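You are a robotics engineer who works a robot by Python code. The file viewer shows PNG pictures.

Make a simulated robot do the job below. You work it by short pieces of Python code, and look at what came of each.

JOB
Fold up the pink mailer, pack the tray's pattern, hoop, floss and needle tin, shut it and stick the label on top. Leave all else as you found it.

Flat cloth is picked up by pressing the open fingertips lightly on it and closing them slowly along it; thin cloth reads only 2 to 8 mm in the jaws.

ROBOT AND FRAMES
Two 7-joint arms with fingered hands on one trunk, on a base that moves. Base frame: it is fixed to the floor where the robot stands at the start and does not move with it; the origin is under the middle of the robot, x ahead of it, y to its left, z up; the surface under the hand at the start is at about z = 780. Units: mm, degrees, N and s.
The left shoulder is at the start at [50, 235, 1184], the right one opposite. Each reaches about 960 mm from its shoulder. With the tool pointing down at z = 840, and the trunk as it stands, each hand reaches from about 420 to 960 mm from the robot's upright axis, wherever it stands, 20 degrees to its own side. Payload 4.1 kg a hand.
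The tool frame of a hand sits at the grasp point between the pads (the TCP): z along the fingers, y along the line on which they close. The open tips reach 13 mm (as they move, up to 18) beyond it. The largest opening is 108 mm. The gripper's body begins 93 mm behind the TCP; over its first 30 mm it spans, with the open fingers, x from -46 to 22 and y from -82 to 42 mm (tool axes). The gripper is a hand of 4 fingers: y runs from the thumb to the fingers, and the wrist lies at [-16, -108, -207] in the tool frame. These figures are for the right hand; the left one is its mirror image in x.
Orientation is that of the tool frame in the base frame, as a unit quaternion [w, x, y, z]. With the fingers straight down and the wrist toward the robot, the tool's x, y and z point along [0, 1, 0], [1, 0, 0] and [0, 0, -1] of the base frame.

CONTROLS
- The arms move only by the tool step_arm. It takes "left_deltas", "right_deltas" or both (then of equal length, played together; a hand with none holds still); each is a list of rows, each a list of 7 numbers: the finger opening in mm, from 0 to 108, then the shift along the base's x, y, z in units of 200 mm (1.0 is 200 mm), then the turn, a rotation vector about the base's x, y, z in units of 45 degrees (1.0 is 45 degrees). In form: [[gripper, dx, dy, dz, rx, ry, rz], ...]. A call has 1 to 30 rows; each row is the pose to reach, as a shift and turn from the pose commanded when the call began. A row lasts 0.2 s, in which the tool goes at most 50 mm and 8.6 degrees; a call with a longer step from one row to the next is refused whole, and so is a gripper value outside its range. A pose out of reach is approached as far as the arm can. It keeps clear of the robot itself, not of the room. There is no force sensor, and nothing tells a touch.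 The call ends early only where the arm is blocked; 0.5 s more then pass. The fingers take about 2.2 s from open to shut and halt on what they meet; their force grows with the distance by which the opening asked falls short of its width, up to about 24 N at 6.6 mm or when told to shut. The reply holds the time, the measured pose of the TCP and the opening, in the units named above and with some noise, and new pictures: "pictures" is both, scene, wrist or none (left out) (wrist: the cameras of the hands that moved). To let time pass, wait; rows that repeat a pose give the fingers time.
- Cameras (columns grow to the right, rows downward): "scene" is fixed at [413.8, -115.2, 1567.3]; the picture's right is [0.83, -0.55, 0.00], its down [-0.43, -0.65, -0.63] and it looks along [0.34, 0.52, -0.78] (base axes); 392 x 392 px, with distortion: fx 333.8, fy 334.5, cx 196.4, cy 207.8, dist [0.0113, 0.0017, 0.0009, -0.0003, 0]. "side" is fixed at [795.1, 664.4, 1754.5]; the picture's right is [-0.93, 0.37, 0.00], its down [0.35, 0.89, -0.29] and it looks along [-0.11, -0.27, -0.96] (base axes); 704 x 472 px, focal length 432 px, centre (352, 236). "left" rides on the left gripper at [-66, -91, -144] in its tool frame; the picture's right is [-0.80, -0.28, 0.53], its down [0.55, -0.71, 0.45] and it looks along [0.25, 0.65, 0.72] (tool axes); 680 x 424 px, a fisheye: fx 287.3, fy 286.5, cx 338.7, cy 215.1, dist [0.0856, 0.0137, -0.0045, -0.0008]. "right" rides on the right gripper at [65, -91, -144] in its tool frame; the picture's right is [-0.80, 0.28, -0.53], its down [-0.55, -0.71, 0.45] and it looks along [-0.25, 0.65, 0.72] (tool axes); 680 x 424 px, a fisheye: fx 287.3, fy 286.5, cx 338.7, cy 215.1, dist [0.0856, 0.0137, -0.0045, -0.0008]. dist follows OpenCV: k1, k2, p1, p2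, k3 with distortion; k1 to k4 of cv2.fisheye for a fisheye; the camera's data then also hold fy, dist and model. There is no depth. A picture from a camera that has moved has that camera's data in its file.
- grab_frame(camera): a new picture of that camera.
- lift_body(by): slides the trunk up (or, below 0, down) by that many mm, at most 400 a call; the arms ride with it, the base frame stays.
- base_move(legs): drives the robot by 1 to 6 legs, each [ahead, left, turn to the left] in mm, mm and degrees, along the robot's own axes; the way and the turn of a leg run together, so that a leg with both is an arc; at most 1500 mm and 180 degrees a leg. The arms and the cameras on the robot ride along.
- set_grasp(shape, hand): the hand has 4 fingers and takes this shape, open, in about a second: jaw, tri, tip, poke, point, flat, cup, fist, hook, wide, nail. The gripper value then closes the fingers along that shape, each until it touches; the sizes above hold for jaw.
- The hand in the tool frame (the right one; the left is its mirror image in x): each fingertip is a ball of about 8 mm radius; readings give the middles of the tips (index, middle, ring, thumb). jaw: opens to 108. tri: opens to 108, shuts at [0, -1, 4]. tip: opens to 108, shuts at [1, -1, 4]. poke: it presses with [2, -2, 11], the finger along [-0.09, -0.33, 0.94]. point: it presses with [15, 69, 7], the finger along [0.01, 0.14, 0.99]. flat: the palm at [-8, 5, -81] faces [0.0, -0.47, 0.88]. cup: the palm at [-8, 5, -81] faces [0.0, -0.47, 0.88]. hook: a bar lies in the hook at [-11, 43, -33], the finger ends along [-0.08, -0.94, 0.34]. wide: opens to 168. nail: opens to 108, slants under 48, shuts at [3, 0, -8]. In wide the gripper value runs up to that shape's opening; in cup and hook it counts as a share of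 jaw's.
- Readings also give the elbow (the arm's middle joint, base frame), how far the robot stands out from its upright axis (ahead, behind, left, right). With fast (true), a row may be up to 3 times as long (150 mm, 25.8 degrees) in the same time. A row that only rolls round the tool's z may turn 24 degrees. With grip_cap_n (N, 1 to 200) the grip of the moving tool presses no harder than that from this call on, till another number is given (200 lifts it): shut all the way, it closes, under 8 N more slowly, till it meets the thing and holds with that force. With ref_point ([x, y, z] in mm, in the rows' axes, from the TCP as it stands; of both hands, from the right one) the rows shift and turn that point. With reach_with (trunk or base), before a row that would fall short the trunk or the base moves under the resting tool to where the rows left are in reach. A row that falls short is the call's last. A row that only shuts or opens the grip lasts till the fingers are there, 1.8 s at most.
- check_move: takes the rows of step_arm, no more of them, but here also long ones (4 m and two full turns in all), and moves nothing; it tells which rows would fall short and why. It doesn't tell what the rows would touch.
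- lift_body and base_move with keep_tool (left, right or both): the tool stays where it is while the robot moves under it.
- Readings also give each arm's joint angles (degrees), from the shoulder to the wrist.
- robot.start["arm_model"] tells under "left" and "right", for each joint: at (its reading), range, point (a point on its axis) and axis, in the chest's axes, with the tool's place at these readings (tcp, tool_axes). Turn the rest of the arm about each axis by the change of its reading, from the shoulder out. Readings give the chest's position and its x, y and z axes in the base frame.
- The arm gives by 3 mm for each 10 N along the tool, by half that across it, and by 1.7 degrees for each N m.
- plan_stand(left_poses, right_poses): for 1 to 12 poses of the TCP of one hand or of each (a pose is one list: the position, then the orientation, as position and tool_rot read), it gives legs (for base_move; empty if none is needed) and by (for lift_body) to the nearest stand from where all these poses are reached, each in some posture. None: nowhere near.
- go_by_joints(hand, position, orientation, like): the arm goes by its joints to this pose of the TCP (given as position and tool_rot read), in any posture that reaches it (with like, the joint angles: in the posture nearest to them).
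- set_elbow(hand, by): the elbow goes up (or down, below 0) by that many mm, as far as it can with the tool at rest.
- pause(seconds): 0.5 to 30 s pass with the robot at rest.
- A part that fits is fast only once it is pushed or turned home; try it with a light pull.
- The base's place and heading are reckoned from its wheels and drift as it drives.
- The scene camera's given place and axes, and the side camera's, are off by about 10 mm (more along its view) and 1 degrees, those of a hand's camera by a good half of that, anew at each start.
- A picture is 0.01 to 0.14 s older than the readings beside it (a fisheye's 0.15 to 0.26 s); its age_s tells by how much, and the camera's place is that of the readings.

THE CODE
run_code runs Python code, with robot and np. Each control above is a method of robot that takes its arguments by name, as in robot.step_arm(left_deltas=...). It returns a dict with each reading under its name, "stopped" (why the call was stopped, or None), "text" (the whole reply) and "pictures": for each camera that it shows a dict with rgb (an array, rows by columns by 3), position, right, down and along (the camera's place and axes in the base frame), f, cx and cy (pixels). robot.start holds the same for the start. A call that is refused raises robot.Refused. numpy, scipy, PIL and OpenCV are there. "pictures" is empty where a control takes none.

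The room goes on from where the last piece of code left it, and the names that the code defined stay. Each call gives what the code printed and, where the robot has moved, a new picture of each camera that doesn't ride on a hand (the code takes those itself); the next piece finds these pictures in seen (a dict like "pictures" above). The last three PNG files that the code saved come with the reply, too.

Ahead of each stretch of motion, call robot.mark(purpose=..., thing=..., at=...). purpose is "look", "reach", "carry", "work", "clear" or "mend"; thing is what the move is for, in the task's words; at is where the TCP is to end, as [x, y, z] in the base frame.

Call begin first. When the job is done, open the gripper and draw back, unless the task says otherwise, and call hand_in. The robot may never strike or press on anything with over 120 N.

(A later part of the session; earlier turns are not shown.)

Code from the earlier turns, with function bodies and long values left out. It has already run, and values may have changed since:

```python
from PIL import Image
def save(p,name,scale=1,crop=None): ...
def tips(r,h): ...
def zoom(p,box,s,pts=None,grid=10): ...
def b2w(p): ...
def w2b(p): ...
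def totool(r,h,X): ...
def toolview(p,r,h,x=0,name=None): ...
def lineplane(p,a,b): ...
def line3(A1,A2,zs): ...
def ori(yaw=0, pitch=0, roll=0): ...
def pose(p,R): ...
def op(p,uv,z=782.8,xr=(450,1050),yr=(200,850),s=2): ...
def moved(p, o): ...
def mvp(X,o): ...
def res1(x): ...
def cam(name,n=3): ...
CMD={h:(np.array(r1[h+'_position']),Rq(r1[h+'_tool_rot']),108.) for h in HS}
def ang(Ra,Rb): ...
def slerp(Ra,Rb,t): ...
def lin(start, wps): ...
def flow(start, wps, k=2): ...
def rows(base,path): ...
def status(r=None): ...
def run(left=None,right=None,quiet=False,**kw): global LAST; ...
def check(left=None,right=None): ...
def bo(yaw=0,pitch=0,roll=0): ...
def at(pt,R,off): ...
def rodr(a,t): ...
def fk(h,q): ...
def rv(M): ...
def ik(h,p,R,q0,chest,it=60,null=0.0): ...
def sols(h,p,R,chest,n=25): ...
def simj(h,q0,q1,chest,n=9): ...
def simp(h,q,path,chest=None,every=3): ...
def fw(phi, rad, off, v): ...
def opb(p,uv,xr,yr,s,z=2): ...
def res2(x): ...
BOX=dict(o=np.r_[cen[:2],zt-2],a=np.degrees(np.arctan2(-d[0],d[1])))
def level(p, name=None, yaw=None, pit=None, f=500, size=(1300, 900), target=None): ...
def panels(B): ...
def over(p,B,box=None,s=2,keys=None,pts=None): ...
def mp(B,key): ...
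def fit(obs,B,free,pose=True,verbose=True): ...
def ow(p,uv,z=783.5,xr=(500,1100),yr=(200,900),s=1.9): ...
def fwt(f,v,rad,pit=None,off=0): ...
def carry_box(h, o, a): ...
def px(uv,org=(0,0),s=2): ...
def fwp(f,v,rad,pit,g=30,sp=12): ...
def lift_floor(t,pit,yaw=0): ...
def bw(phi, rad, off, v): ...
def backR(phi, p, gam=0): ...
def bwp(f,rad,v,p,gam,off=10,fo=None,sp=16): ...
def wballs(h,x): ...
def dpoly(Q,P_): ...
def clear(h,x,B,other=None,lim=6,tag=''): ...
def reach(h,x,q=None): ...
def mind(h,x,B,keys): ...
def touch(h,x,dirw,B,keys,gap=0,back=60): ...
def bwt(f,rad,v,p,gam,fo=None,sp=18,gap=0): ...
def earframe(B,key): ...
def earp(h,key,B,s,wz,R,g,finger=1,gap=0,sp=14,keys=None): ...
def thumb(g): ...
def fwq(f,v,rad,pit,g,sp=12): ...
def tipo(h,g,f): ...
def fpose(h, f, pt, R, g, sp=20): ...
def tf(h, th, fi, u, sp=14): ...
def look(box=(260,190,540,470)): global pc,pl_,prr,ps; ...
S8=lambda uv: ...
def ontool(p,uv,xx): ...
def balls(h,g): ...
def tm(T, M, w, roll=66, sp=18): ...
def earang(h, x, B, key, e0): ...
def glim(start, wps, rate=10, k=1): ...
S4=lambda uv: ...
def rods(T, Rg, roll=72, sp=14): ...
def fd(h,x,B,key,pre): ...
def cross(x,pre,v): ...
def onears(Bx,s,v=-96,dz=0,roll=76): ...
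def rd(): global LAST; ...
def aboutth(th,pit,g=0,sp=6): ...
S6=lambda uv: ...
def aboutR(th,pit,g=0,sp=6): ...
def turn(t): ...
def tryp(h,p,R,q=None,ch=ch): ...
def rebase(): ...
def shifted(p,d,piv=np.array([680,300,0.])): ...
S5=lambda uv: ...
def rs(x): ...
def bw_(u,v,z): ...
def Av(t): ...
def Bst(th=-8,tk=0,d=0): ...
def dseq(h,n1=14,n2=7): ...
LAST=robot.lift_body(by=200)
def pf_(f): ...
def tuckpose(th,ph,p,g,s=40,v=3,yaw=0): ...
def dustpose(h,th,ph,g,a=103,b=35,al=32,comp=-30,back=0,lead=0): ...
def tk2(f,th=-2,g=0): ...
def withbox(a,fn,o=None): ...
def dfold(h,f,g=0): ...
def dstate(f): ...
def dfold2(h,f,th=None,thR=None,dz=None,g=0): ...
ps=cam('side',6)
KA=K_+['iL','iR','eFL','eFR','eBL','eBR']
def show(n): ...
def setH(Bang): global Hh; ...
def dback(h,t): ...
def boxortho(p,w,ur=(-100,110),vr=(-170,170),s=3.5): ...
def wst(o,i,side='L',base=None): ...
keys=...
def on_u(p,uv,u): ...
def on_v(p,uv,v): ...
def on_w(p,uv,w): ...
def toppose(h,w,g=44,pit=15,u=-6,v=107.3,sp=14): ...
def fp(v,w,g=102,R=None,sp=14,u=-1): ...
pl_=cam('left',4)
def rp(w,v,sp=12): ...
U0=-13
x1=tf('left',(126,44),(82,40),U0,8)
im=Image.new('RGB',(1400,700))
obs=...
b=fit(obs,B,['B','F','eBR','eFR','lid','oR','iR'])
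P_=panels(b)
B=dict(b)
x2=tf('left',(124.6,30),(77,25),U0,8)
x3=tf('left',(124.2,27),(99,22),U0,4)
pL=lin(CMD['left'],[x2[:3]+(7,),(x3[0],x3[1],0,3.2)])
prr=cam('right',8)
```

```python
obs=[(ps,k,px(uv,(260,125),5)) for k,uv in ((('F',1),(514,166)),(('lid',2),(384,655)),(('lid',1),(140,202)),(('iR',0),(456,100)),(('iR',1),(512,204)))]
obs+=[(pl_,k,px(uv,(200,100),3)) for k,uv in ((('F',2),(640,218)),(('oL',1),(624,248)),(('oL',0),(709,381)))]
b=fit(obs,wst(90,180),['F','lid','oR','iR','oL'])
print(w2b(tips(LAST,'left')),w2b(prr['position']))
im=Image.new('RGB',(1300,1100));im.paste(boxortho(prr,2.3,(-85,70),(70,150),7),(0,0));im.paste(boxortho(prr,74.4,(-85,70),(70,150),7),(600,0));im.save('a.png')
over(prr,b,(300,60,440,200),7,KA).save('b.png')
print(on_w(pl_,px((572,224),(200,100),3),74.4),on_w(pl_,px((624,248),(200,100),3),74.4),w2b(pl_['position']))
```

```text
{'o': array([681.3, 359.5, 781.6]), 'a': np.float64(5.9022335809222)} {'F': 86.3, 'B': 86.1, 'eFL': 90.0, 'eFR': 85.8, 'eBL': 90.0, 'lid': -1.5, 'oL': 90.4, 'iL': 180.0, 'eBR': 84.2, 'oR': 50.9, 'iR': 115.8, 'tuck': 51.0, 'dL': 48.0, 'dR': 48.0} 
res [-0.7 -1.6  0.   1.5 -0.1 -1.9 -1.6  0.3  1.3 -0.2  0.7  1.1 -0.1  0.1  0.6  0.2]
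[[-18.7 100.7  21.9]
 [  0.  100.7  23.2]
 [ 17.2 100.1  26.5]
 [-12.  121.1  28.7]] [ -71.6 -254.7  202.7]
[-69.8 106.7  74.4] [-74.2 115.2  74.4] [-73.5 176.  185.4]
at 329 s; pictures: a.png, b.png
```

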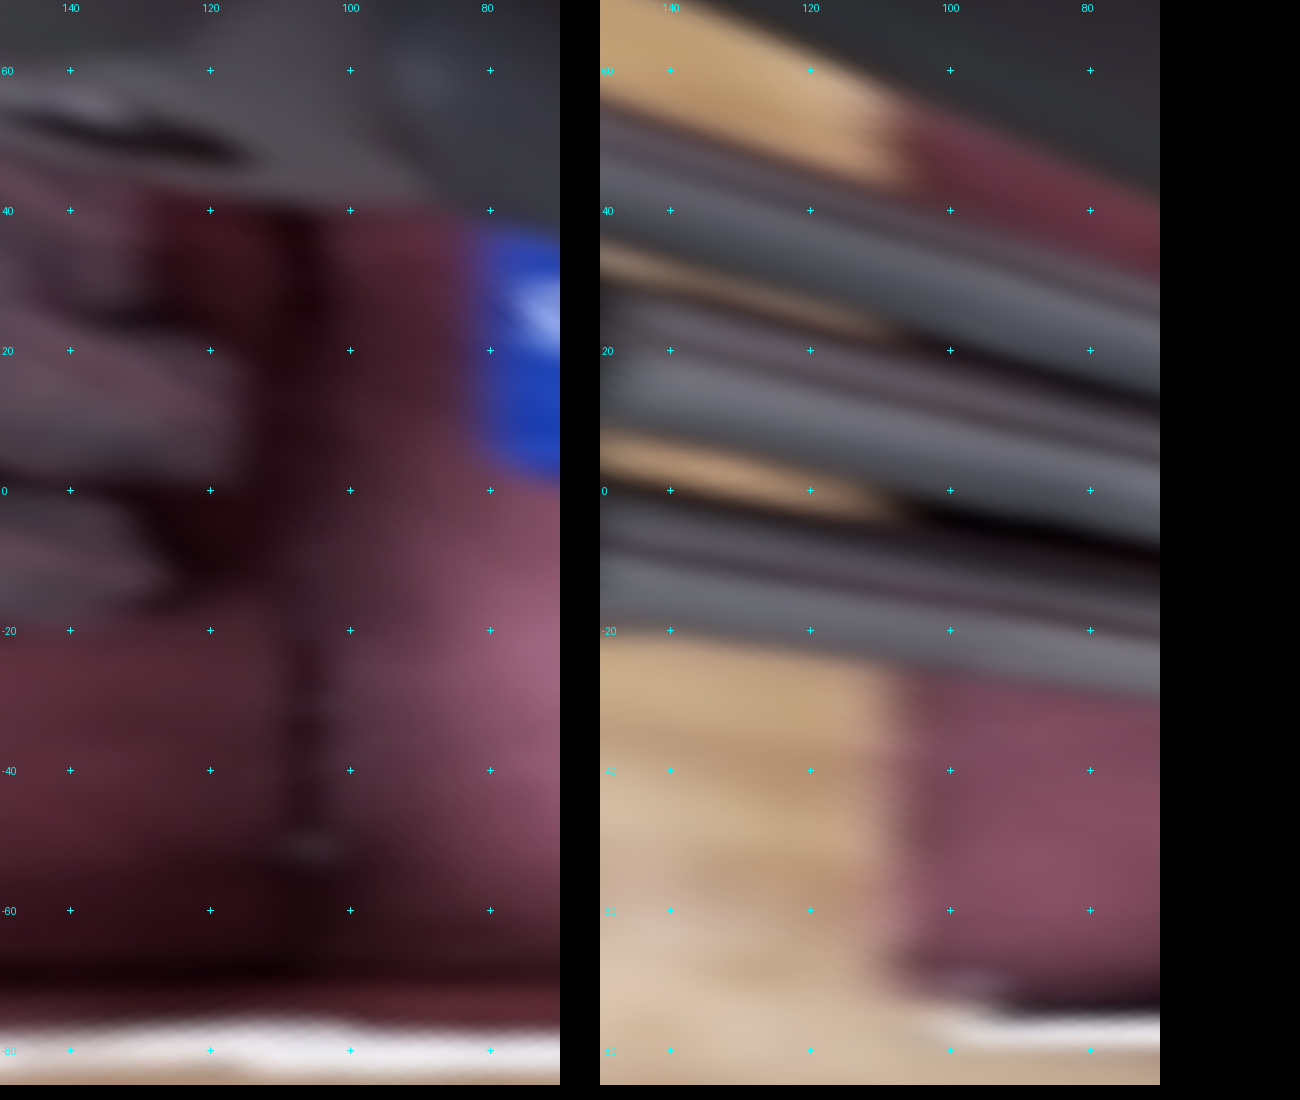

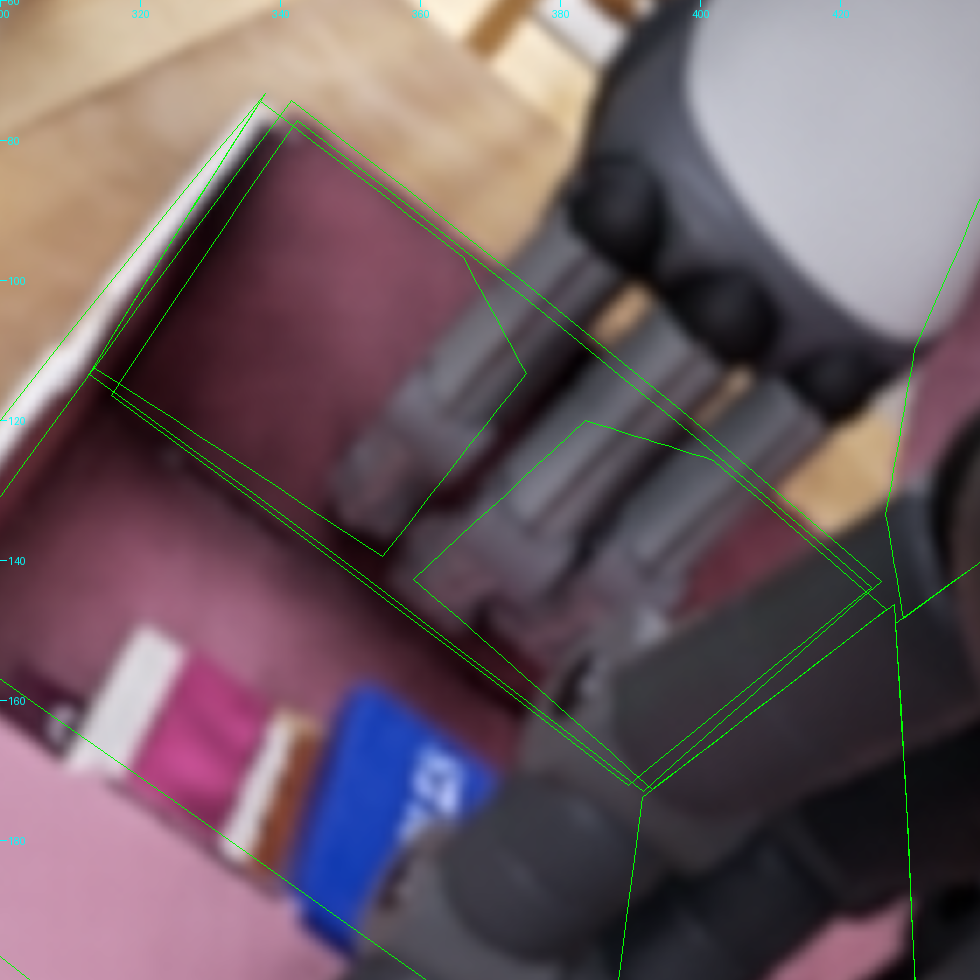

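```python
B=dict(b)
print(B, BOX)
look()
status()
save(pl_,'l.png') if False else None
```

```text
{'F': np.float64(86.27719918983875), 'B': np.float64(86.11104401435148), 'eFL': 90, 'eFR': np.float64(85.82020342379883), 'eBL': 90, 'lid': np.float64(-1.451374649249421), 'oL': np.float64(90.39918848950346), 'iL': 180, 'eBR': np.float64(84.20805722582804), 'oR': np.float64(50.86051829310961), 'iR': np.float64(115.76086797496549), 'tuck': np.float64(51.00605485800448), 'dL': 48, 'dR': 48} {'o': array([681.3, 359.5, 781.6]), 'a': np.float64(5.9022335809222)}
left pos [659.2 475.2 810.6] box [-10.  117.3  29. ] err [-0.2 -1.6  1.7] rot [-0.4 -0.3  0. ] gap 16.6 q [78, 48, -104, 98, 95, -31, -26]
right pos [688.  208.5 862.5] box [  -8.8 -150.9   80.9] err [ 1.4 -0.6  5.2] rot [0.8 0.2 0.2] gap 62.4 q [51, 43, -53, 88, 100, -63, -56]
at 329 s; pictures: none, as the robot has not moved
```

```python
over(ps,B,(260,125,430,315),5,keys=['zz']).save('a.png')
level(pl_,'b.png',f=700,size=(1200,800),target=b2w([0,60,40]))
level(prr,'c.png',f=700,size=(1200,800),target=b2w([0,-40,40]))
```

```text
at 329 s; pictures: a.png, b.png, c.png
```

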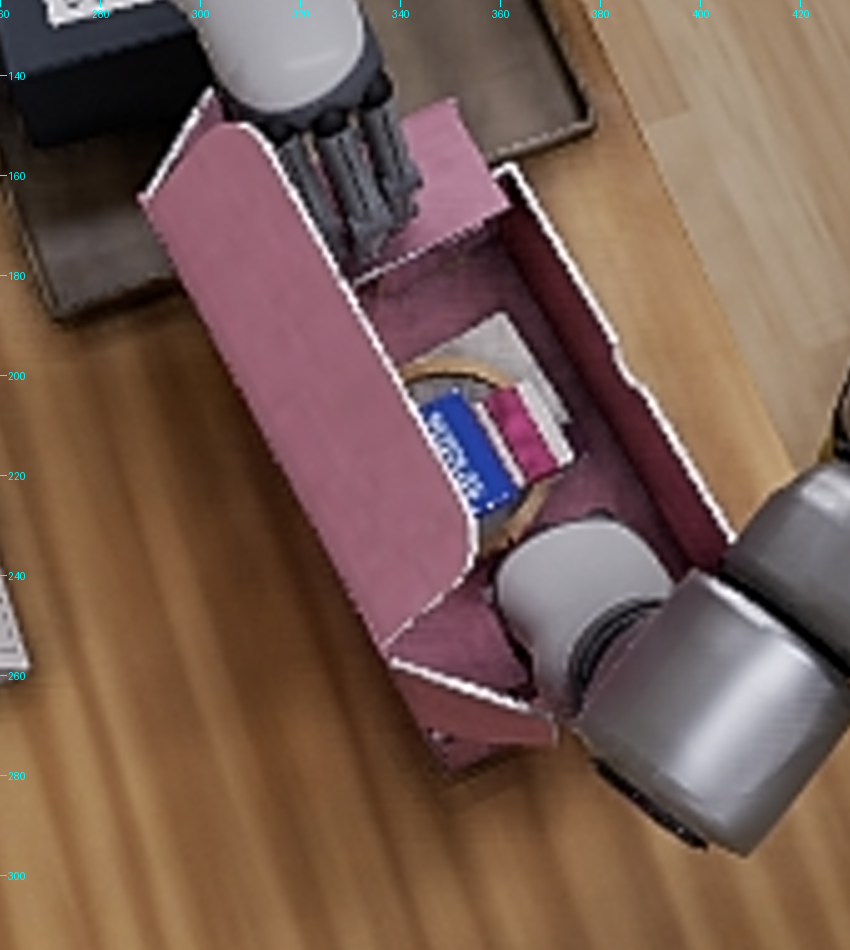

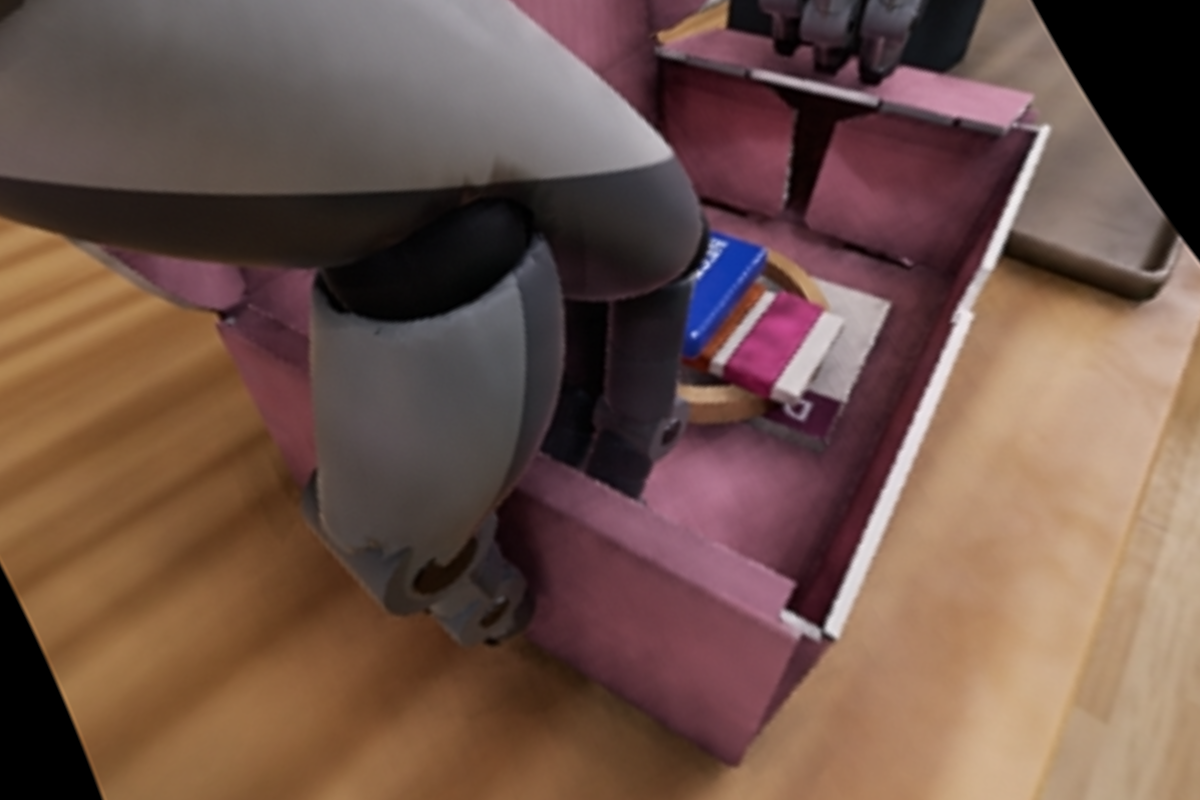

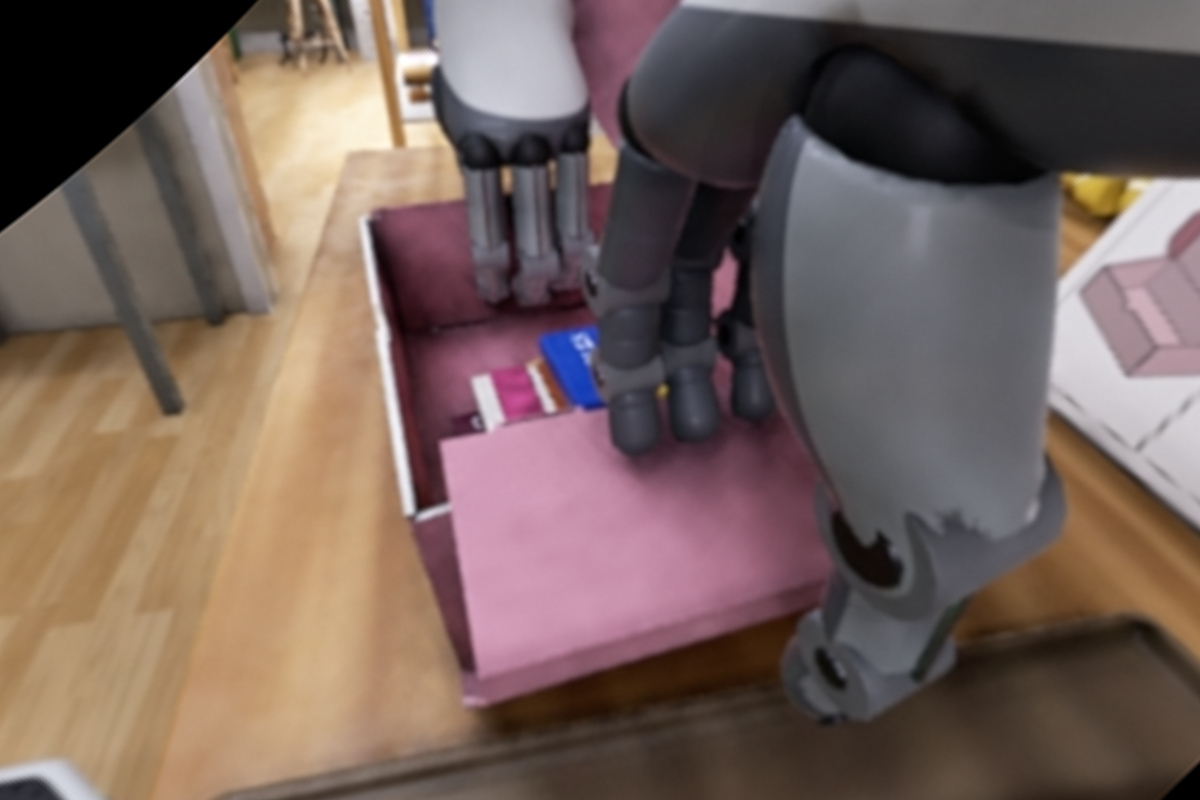

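```python
print(LAST['text'])
print([k for k in LAST.keys()])
prr=cam('right',6)
q=level(prr,'a.png',f=2200,size=(1300,800),target=b2w([-10,107,25]))
print(prr['position'],w2b(prr['position']))
pl_=cam('left',6)
q=level(pl_,'b.png',f=2000,size=(1300,800),target=b2w([0,-107,35]))
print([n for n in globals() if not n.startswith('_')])
```

```text
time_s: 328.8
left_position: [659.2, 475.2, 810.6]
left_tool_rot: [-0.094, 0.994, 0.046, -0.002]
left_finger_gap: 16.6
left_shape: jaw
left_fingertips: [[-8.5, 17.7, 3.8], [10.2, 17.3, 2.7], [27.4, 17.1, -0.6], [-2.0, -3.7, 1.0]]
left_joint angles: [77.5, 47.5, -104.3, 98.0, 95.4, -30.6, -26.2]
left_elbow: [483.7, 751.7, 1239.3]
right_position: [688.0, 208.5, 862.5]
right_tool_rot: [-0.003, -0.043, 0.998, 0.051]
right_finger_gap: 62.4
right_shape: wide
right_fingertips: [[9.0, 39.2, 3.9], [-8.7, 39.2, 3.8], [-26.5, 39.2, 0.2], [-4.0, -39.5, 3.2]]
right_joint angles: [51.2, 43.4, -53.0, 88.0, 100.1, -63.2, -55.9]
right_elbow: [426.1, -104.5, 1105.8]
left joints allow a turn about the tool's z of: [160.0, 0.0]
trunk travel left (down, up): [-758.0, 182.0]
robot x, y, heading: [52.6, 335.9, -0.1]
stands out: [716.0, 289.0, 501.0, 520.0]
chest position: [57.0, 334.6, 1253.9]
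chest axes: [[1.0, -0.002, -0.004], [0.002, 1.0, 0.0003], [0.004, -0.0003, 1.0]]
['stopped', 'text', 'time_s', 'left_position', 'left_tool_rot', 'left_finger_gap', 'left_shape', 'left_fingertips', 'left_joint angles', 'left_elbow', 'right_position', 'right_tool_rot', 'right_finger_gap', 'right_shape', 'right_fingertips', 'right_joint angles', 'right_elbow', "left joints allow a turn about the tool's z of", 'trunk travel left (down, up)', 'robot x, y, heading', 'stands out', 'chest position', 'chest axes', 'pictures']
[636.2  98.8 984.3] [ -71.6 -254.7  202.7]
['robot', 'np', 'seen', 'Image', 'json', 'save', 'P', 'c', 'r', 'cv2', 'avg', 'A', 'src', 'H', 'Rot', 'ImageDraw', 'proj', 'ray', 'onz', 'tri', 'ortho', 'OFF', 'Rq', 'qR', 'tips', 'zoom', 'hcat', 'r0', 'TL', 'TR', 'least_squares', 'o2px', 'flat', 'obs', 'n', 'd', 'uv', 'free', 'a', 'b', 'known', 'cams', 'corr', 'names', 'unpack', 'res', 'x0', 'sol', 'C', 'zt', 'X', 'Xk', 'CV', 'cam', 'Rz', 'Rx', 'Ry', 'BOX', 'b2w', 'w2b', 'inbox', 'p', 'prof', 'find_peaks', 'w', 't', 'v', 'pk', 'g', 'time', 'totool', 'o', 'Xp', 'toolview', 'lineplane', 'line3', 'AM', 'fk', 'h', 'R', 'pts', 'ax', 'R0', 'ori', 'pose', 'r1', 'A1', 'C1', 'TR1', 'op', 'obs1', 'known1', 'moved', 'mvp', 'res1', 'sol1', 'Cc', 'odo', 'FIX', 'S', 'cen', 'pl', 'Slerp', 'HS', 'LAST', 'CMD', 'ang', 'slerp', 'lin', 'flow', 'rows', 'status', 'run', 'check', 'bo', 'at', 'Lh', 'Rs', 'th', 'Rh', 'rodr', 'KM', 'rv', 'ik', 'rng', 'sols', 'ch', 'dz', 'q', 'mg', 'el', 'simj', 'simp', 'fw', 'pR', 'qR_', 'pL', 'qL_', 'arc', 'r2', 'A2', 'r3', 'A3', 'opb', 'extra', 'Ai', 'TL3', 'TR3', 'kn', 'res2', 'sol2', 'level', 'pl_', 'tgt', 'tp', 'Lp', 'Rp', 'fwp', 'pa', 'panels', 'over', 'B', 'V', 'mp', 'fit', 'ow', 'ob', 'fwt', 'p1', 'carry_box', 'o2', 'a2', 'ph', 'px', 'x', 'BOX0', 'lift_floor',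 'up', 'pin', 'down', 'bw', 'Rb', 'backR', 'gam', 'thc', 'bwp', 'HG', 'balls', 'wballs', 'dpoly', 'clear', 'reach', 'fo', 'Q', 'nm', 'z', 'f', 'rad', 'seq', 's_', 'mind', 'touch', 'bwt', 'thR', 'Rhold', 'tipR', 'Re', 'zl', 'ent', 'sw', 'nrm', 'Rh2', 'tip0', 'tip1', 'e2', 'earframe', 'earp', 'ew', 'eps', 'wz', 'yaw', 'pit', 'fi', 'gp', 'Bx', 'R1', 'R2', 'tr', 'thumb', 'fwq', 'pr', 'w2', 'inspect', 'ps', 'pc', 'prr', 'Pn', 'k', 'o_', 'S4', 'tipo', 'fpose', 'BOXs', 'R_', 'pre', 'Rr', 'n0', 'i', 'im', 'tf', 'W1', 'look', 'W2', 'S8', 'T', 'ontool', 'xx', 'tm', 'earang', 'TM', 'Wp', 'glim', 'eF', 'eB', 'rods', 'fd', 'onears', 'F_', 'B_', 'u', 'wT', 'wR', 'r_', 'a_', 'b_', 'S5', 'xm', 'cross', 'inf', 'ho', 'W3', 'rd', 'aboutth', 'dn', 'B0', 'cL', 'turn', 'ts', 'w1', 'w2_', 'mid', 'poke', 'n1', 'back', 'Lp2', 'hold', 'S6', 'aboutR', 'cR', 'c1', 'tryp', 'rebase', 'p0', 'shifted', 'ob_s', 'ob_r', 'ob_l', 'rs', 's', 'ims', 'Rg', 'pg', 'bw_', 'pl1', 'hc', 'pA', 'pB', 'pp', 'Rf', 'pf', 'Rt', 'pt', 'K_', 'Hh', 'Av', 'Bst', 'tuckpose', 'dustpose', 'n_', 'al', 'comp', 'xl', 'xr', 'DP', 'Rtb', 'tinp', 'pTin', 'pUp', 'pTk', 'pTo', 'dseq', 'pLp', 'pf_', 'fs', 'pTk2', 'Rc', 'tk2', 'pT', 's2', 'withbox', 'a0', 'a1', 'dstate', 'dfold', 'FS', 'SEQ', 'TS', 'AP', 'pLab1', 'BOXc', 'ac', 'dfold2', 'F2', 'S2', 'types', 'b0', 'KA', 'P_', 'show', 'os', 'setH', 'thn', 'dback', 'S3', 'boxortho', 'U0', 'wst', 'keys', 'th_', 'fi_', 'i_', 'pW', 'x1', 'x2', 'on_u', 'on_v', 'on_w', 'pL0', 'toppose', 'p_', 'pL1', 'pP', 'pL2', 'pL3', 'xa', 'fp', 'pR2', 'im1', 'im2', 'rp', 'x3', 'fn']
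at 329 s; pictures: a.png, b.png
```

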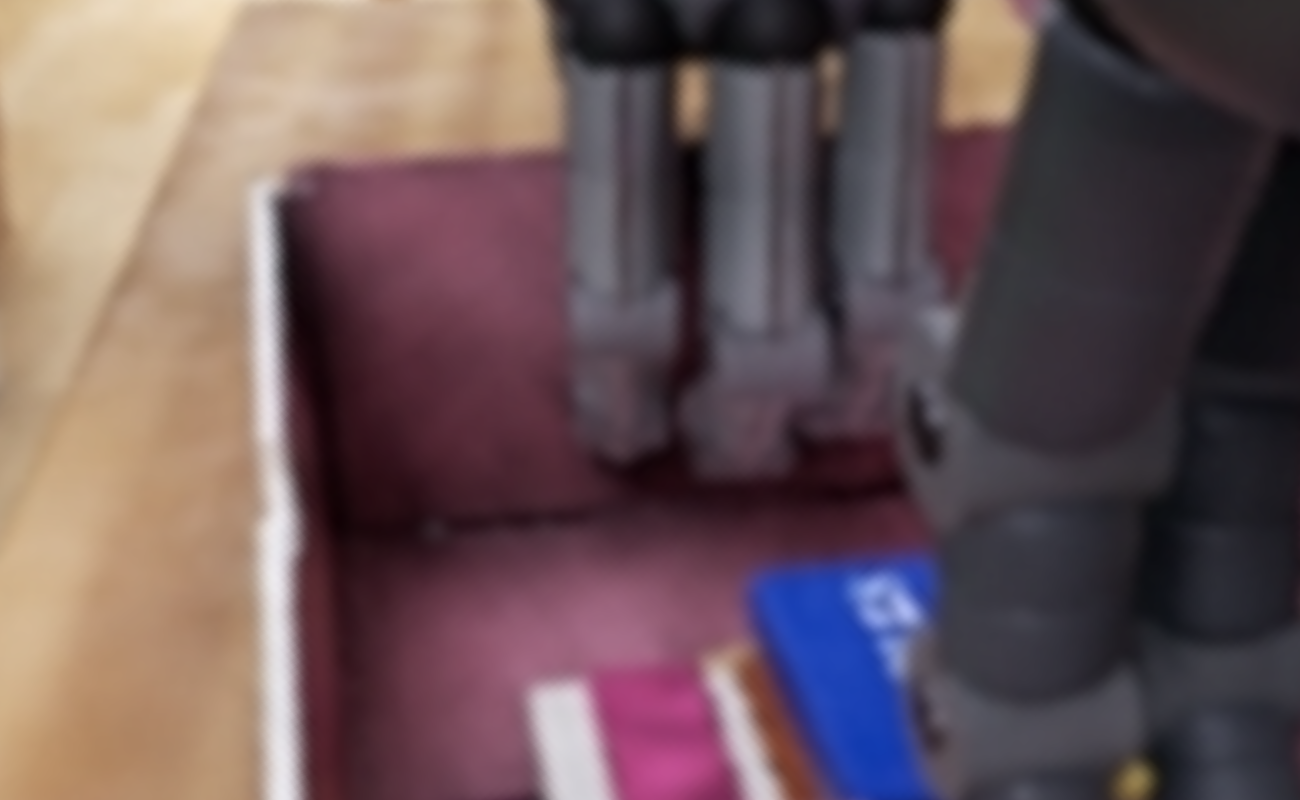

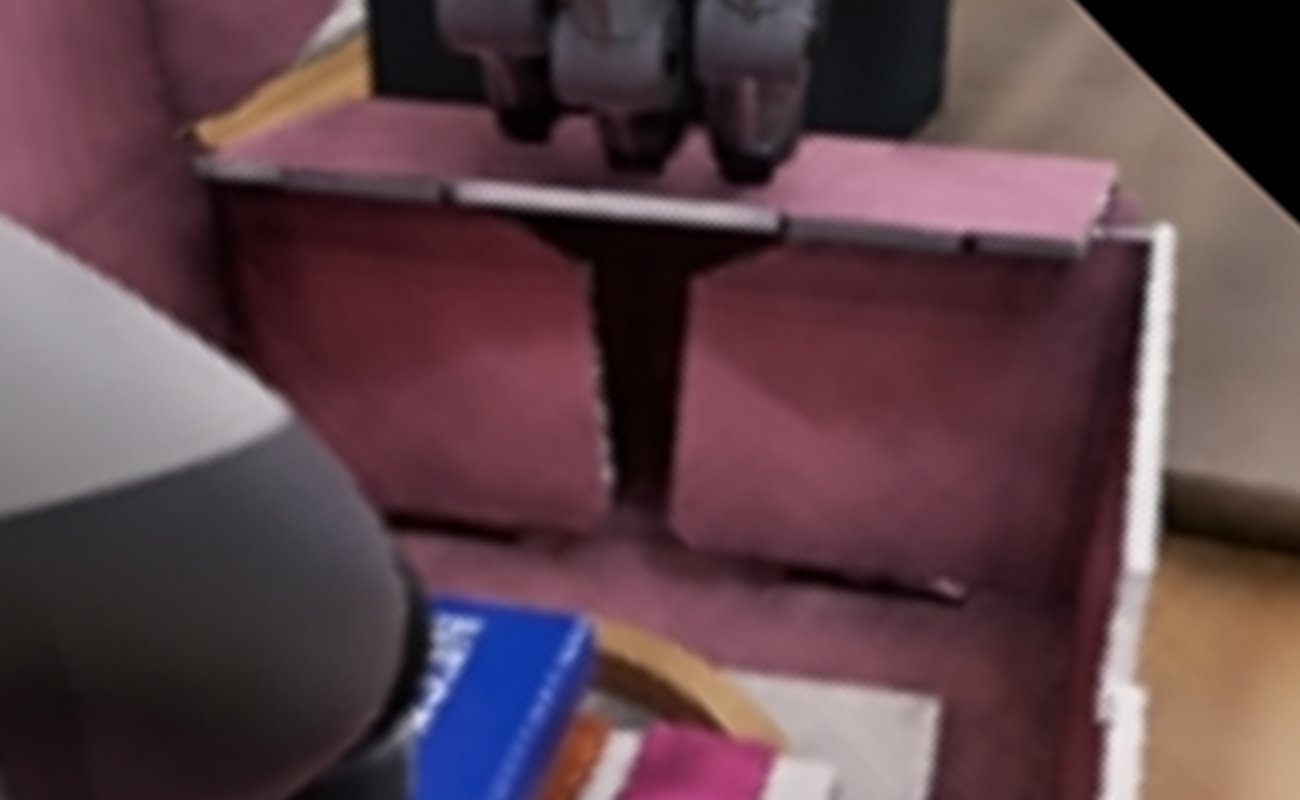

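```python
p0,R0_,g0=CMD['left']
print(w2b(p0), w2b(tips(LAST,'left')))
x_open=(p0+np.array([0,0,2.]),R0_,30,2)
xa=toppose('left',92,v=100,u=-8,sp=22)
xb=toppose('left',90,v=110.6,u=-8,sp=12)
xc=toppose('left',79,v=110.6,u=-8,sp=6)
xd=toppose('left',72,v=110.6,u=-8,sp=3.5)
xm=(p0+np.array([0,0,35.]),slerp(R0_,xa[1],0.3),34,20)
path=[(p0,R0_,30)]+glim((p0,R0_,30),[xm,xa,xb],10,1)+lin(xb[:3],[xc,xd])
Bn=wst(90,180,'L')
for i,x in enumerate(path):
    clear('left',x,Bn,CMD['right'],lim=3,tag='%d %s'%(i,np.round(w2b(x[0]+x[1]@tipo('left',x[2],'m')))))
check(left=path)
```

```text
[ -9.7 118.9  27.3] [[-18.7 100.7  21.9]
 [  0.  100.7  23.2]
 [ 17.2 100.1  26.5]
 [-12.  121.1  28.7]]
0 [ 0. 97. 19.] dL:flange -0; iL:itip 2
1 [ 0. 96. 38.] 
2 [ 0. 96. 55.] 
3 [ 1. 96. 68.] 
4 [ 1. 98. 80.] 
5 [  1. 102.  89.] 
6 [  1. 111.  90.] dL:palm 2
7 [  1. 111.  84.] dL:palm 2; oL:itip 3; iL:mtip 2
8 [  1. 111.  79.] dL:palm 1; oL:itip -2; iL:mtip -3
9 [  1. 111.  76.] eFL:itip 1; dL:palm 1; oL:itip -4; iL:mtip -6
10 [  1. 111.  72.] eFL:itip -2; eBL:rtip 1; dL:palm 1; oL:itip -5; iL:mtip -7
11 rows: every row is in reach
left fingertips at the last pose, as now bent (base frame): [[651.0, 479.0, 852.0], [669.0, 481.0, 852.0], [687.0, 484.0, 856.0], [655.0, 501.0, 849.0]]
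at 329 s; pictures: scene, side
```

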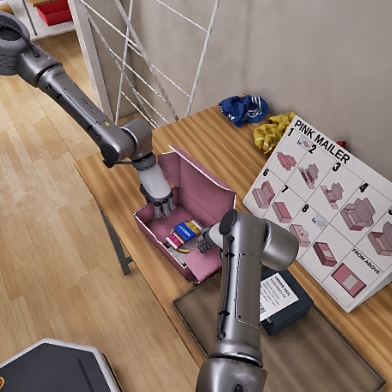

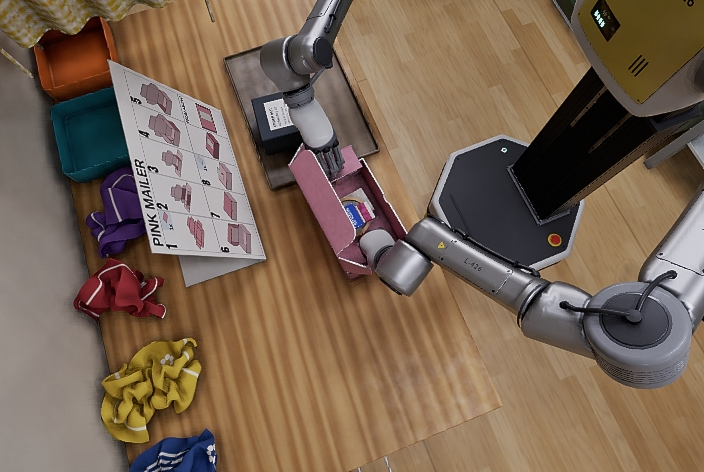

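```python
xa=toppose('left',92,v=100,u=-12,sp=22)
xb=toppose('left',90,v=110.6,u=-12,sp=12)
xc=toppose('left',80,v=110.6,u=-12,sp=6)
xd=toppose('left',72,v=110.6,u=-12,sp=3)
path=[(p0,R0_,30)]+glim((p0,R0_,30),[xm,xa,xb],10,1)+lin(xb[:3],[xc,xd])
robot.mark(purpose='work',thing="mailer's left side wall: press its top down",at=xd[0].tolist())
run(left=path)
print(w2b(tips(LAST,'left')))
look()
over(ps,B,(260,125,430,315),5,keys=['zz']).save('a.png')
level(pl_,'b.png',f=700,size=(1200,800),target=b2w([0,90,50]))
level(prr,'c.png',f=1800,size=(1200,800),target=b2w([-10,107,45]))
```

```text
left pos [652.7 497.1 856.7] box [-14.3 139.8  75.1] err [-1.7 -0.3  6.8] rot [-0.9 -0.5  0.2] gap 45.7 q [58, 60, -75, 97, 127, -35, -67]
right pos [687.4 207.9 862.9] box [  -9.5 -151.5   81.3] err [ 0.8 -1.2  5.6] rot [0.8 0.1 0.1] gap 62.4 q [51, 44, -53, 88, 100, -63, -56]
[[-23.1 110.3  79.4]
 [ -4.7 108.   80.4]
 [ 12.8 109.9  83.4]
 [-12.1 168.   64.1]]
at 332 s; pictures: scene, side, a.png, b.png, c.png
```

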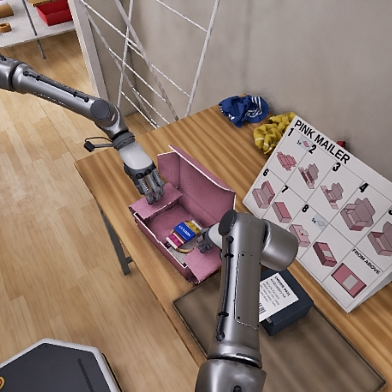

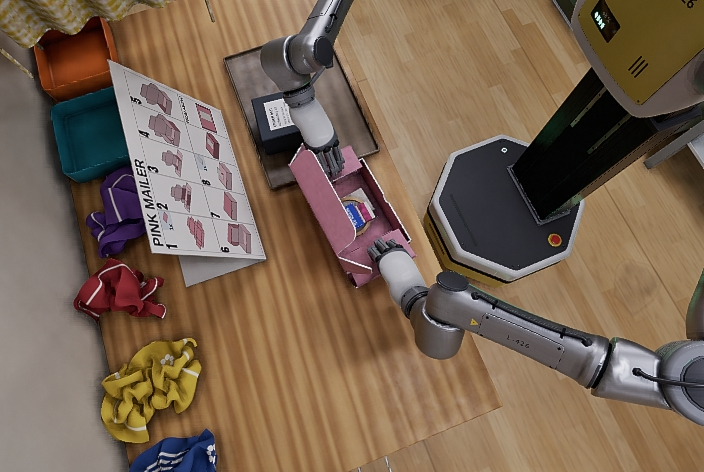

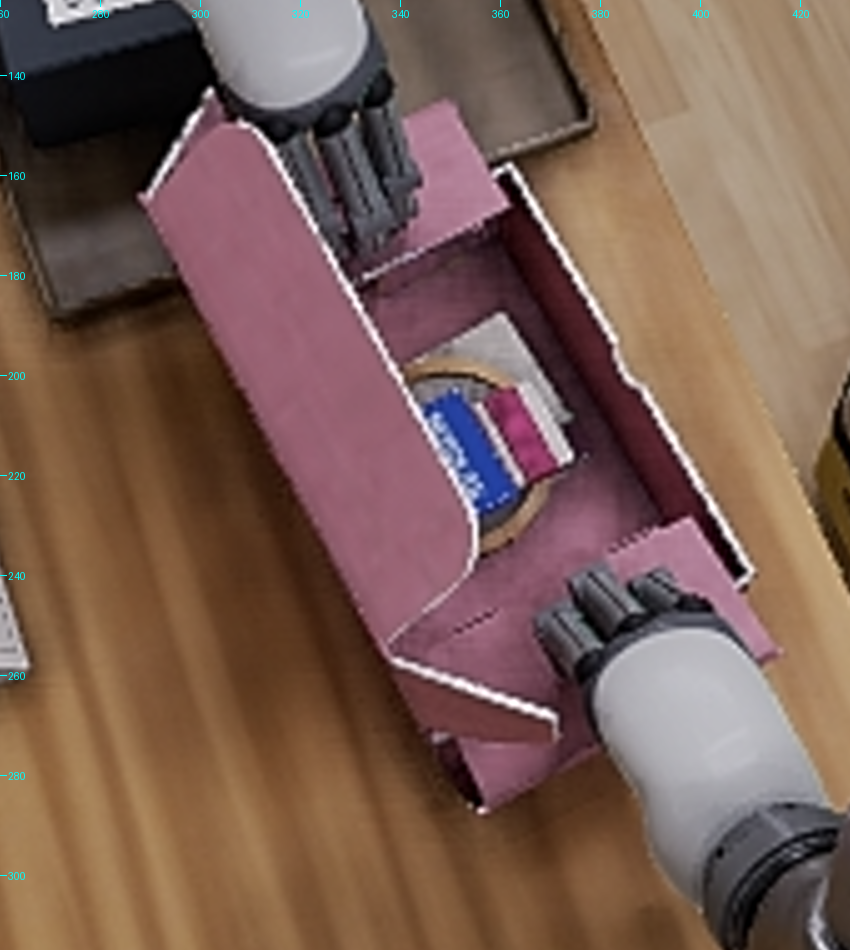

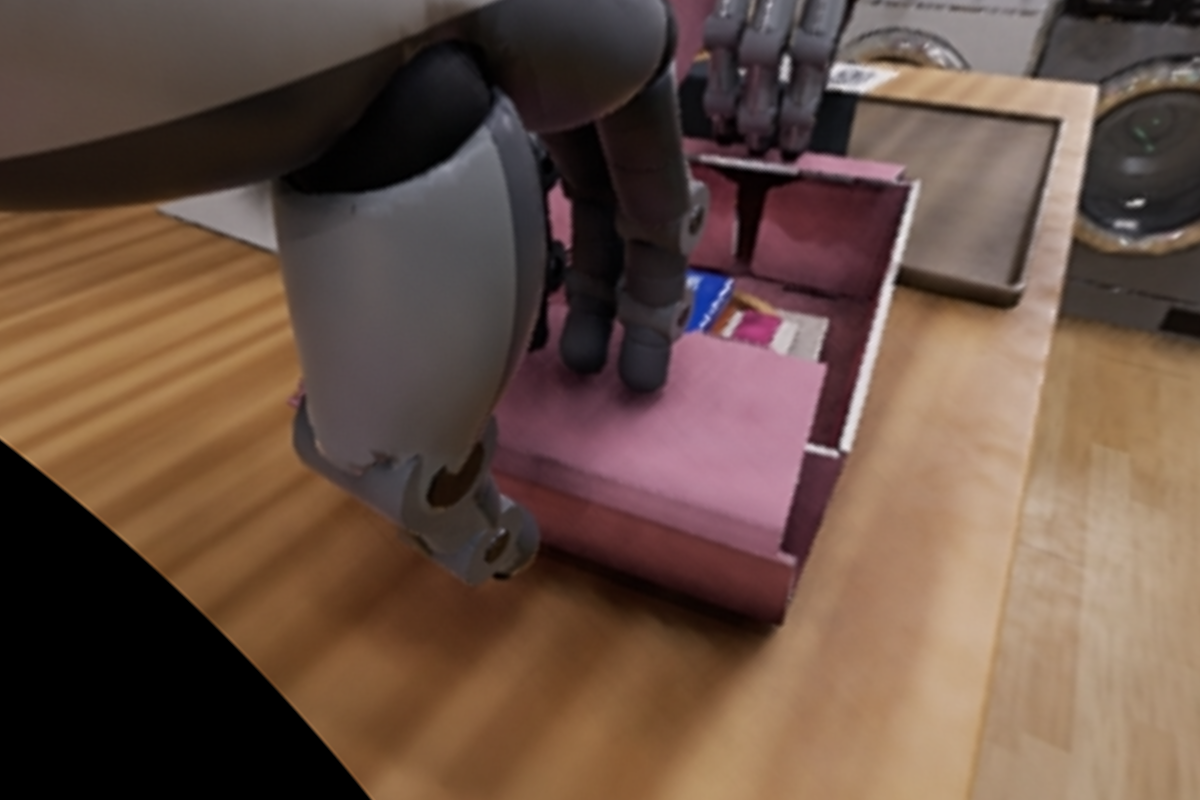

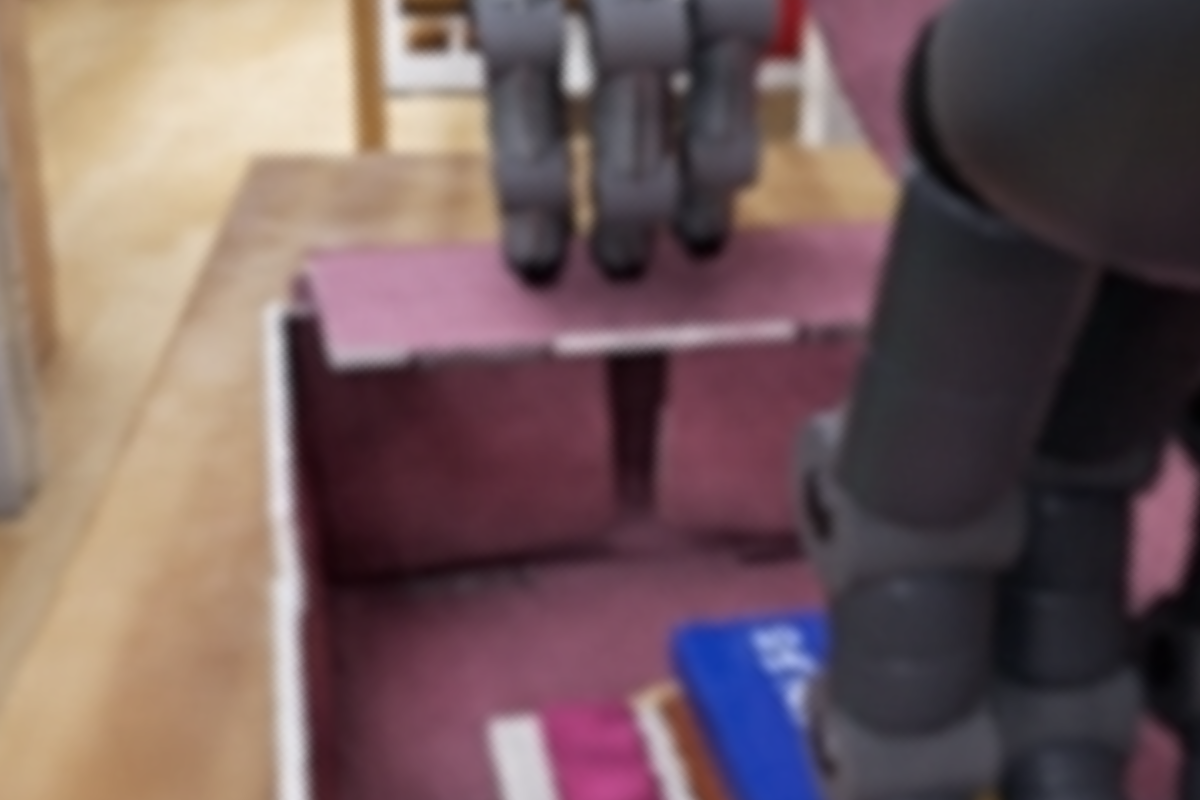

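```python
print(keys, U0)
org=(260,125)
obs=[(ps,('F',1),px((512,164),org,5)),(ps,('F',2),px((751,576),org,5)),(ps,('lid',1),px((143,200),org,5)),(ps,('lid',2),px((387,650),org,5)),
     (ps,('oL',1),px((780,657),org,5)),(ps,('oL',2),px((482,812),org,5)),(ps,('iL',1),px((692,518),org,5))]
B0=dict(B);B0.update(oL=60,iL=120)
b=fit(obs,B0,['oL','iL','lid'],pose=False)
over(ps,b,(260,125,430,315),5,keys=['F','B','lid','oL','iL','oR','iR']).save('a.png')
```

```text
[((172, 97), (82, 114), 61, 117), ((161, 56), (76, 90), 61, 117), ((143, 55), (70, 82), 76, 118), ((125, 52), (67, 68), 89.5, 120), ((124.6, 42), (72, 50), 90, 138), ((124.4, 33), (84, 34), 90, 159), ((124.3, 27), (99.3, 26), 90, 180)] -13
{'o': array([681.3, 359.5, 781.6]), 'a': np.float64(5.9022335809222)} {'F': 86.3, 'B': 86.1, 'eFL': 90.0, 'eFR': 85.8, 'eBL': 90.0, 'lid': -0.9, 'oL': 62.4, 'iL': 119.9, 'eBR': 84.2, 'oR': 50.9, 'iR': 115.8, 'tuck': 51.0, 'dL': 48.0, 'dR': 48.0} 
res [ 0.3 -0.7  1.9 -0.1 -0.  -1.8  0.2  2.6  2.3 -1.   1.1 -0.  -0.3 -0.1]
at 332 s; pictures: a.png
```

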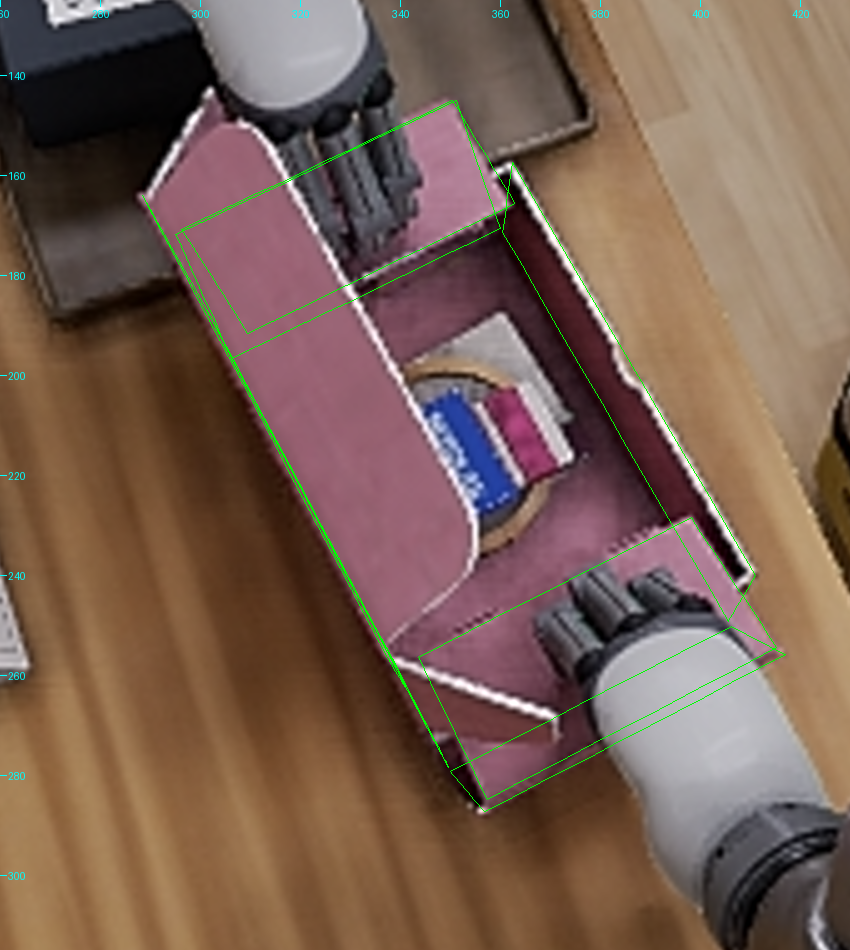

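```python
B=dict(b)
pl_=cam('left',8)
q=level(pl_,None,f=2600,size=(1200,900),target=b2w([-60,135,62]))
im=Image.fromarray(q['rgb']);im.save('a.png')
over(q,B,(0,0,1200,900),1,keys=['oL','iL','F','eFL']).save('b.png')
print(w2b(pl_['position']))
```

```text
[-78.3 261.7 188.8]
at 332 s; pictures: a.png, b.png
```

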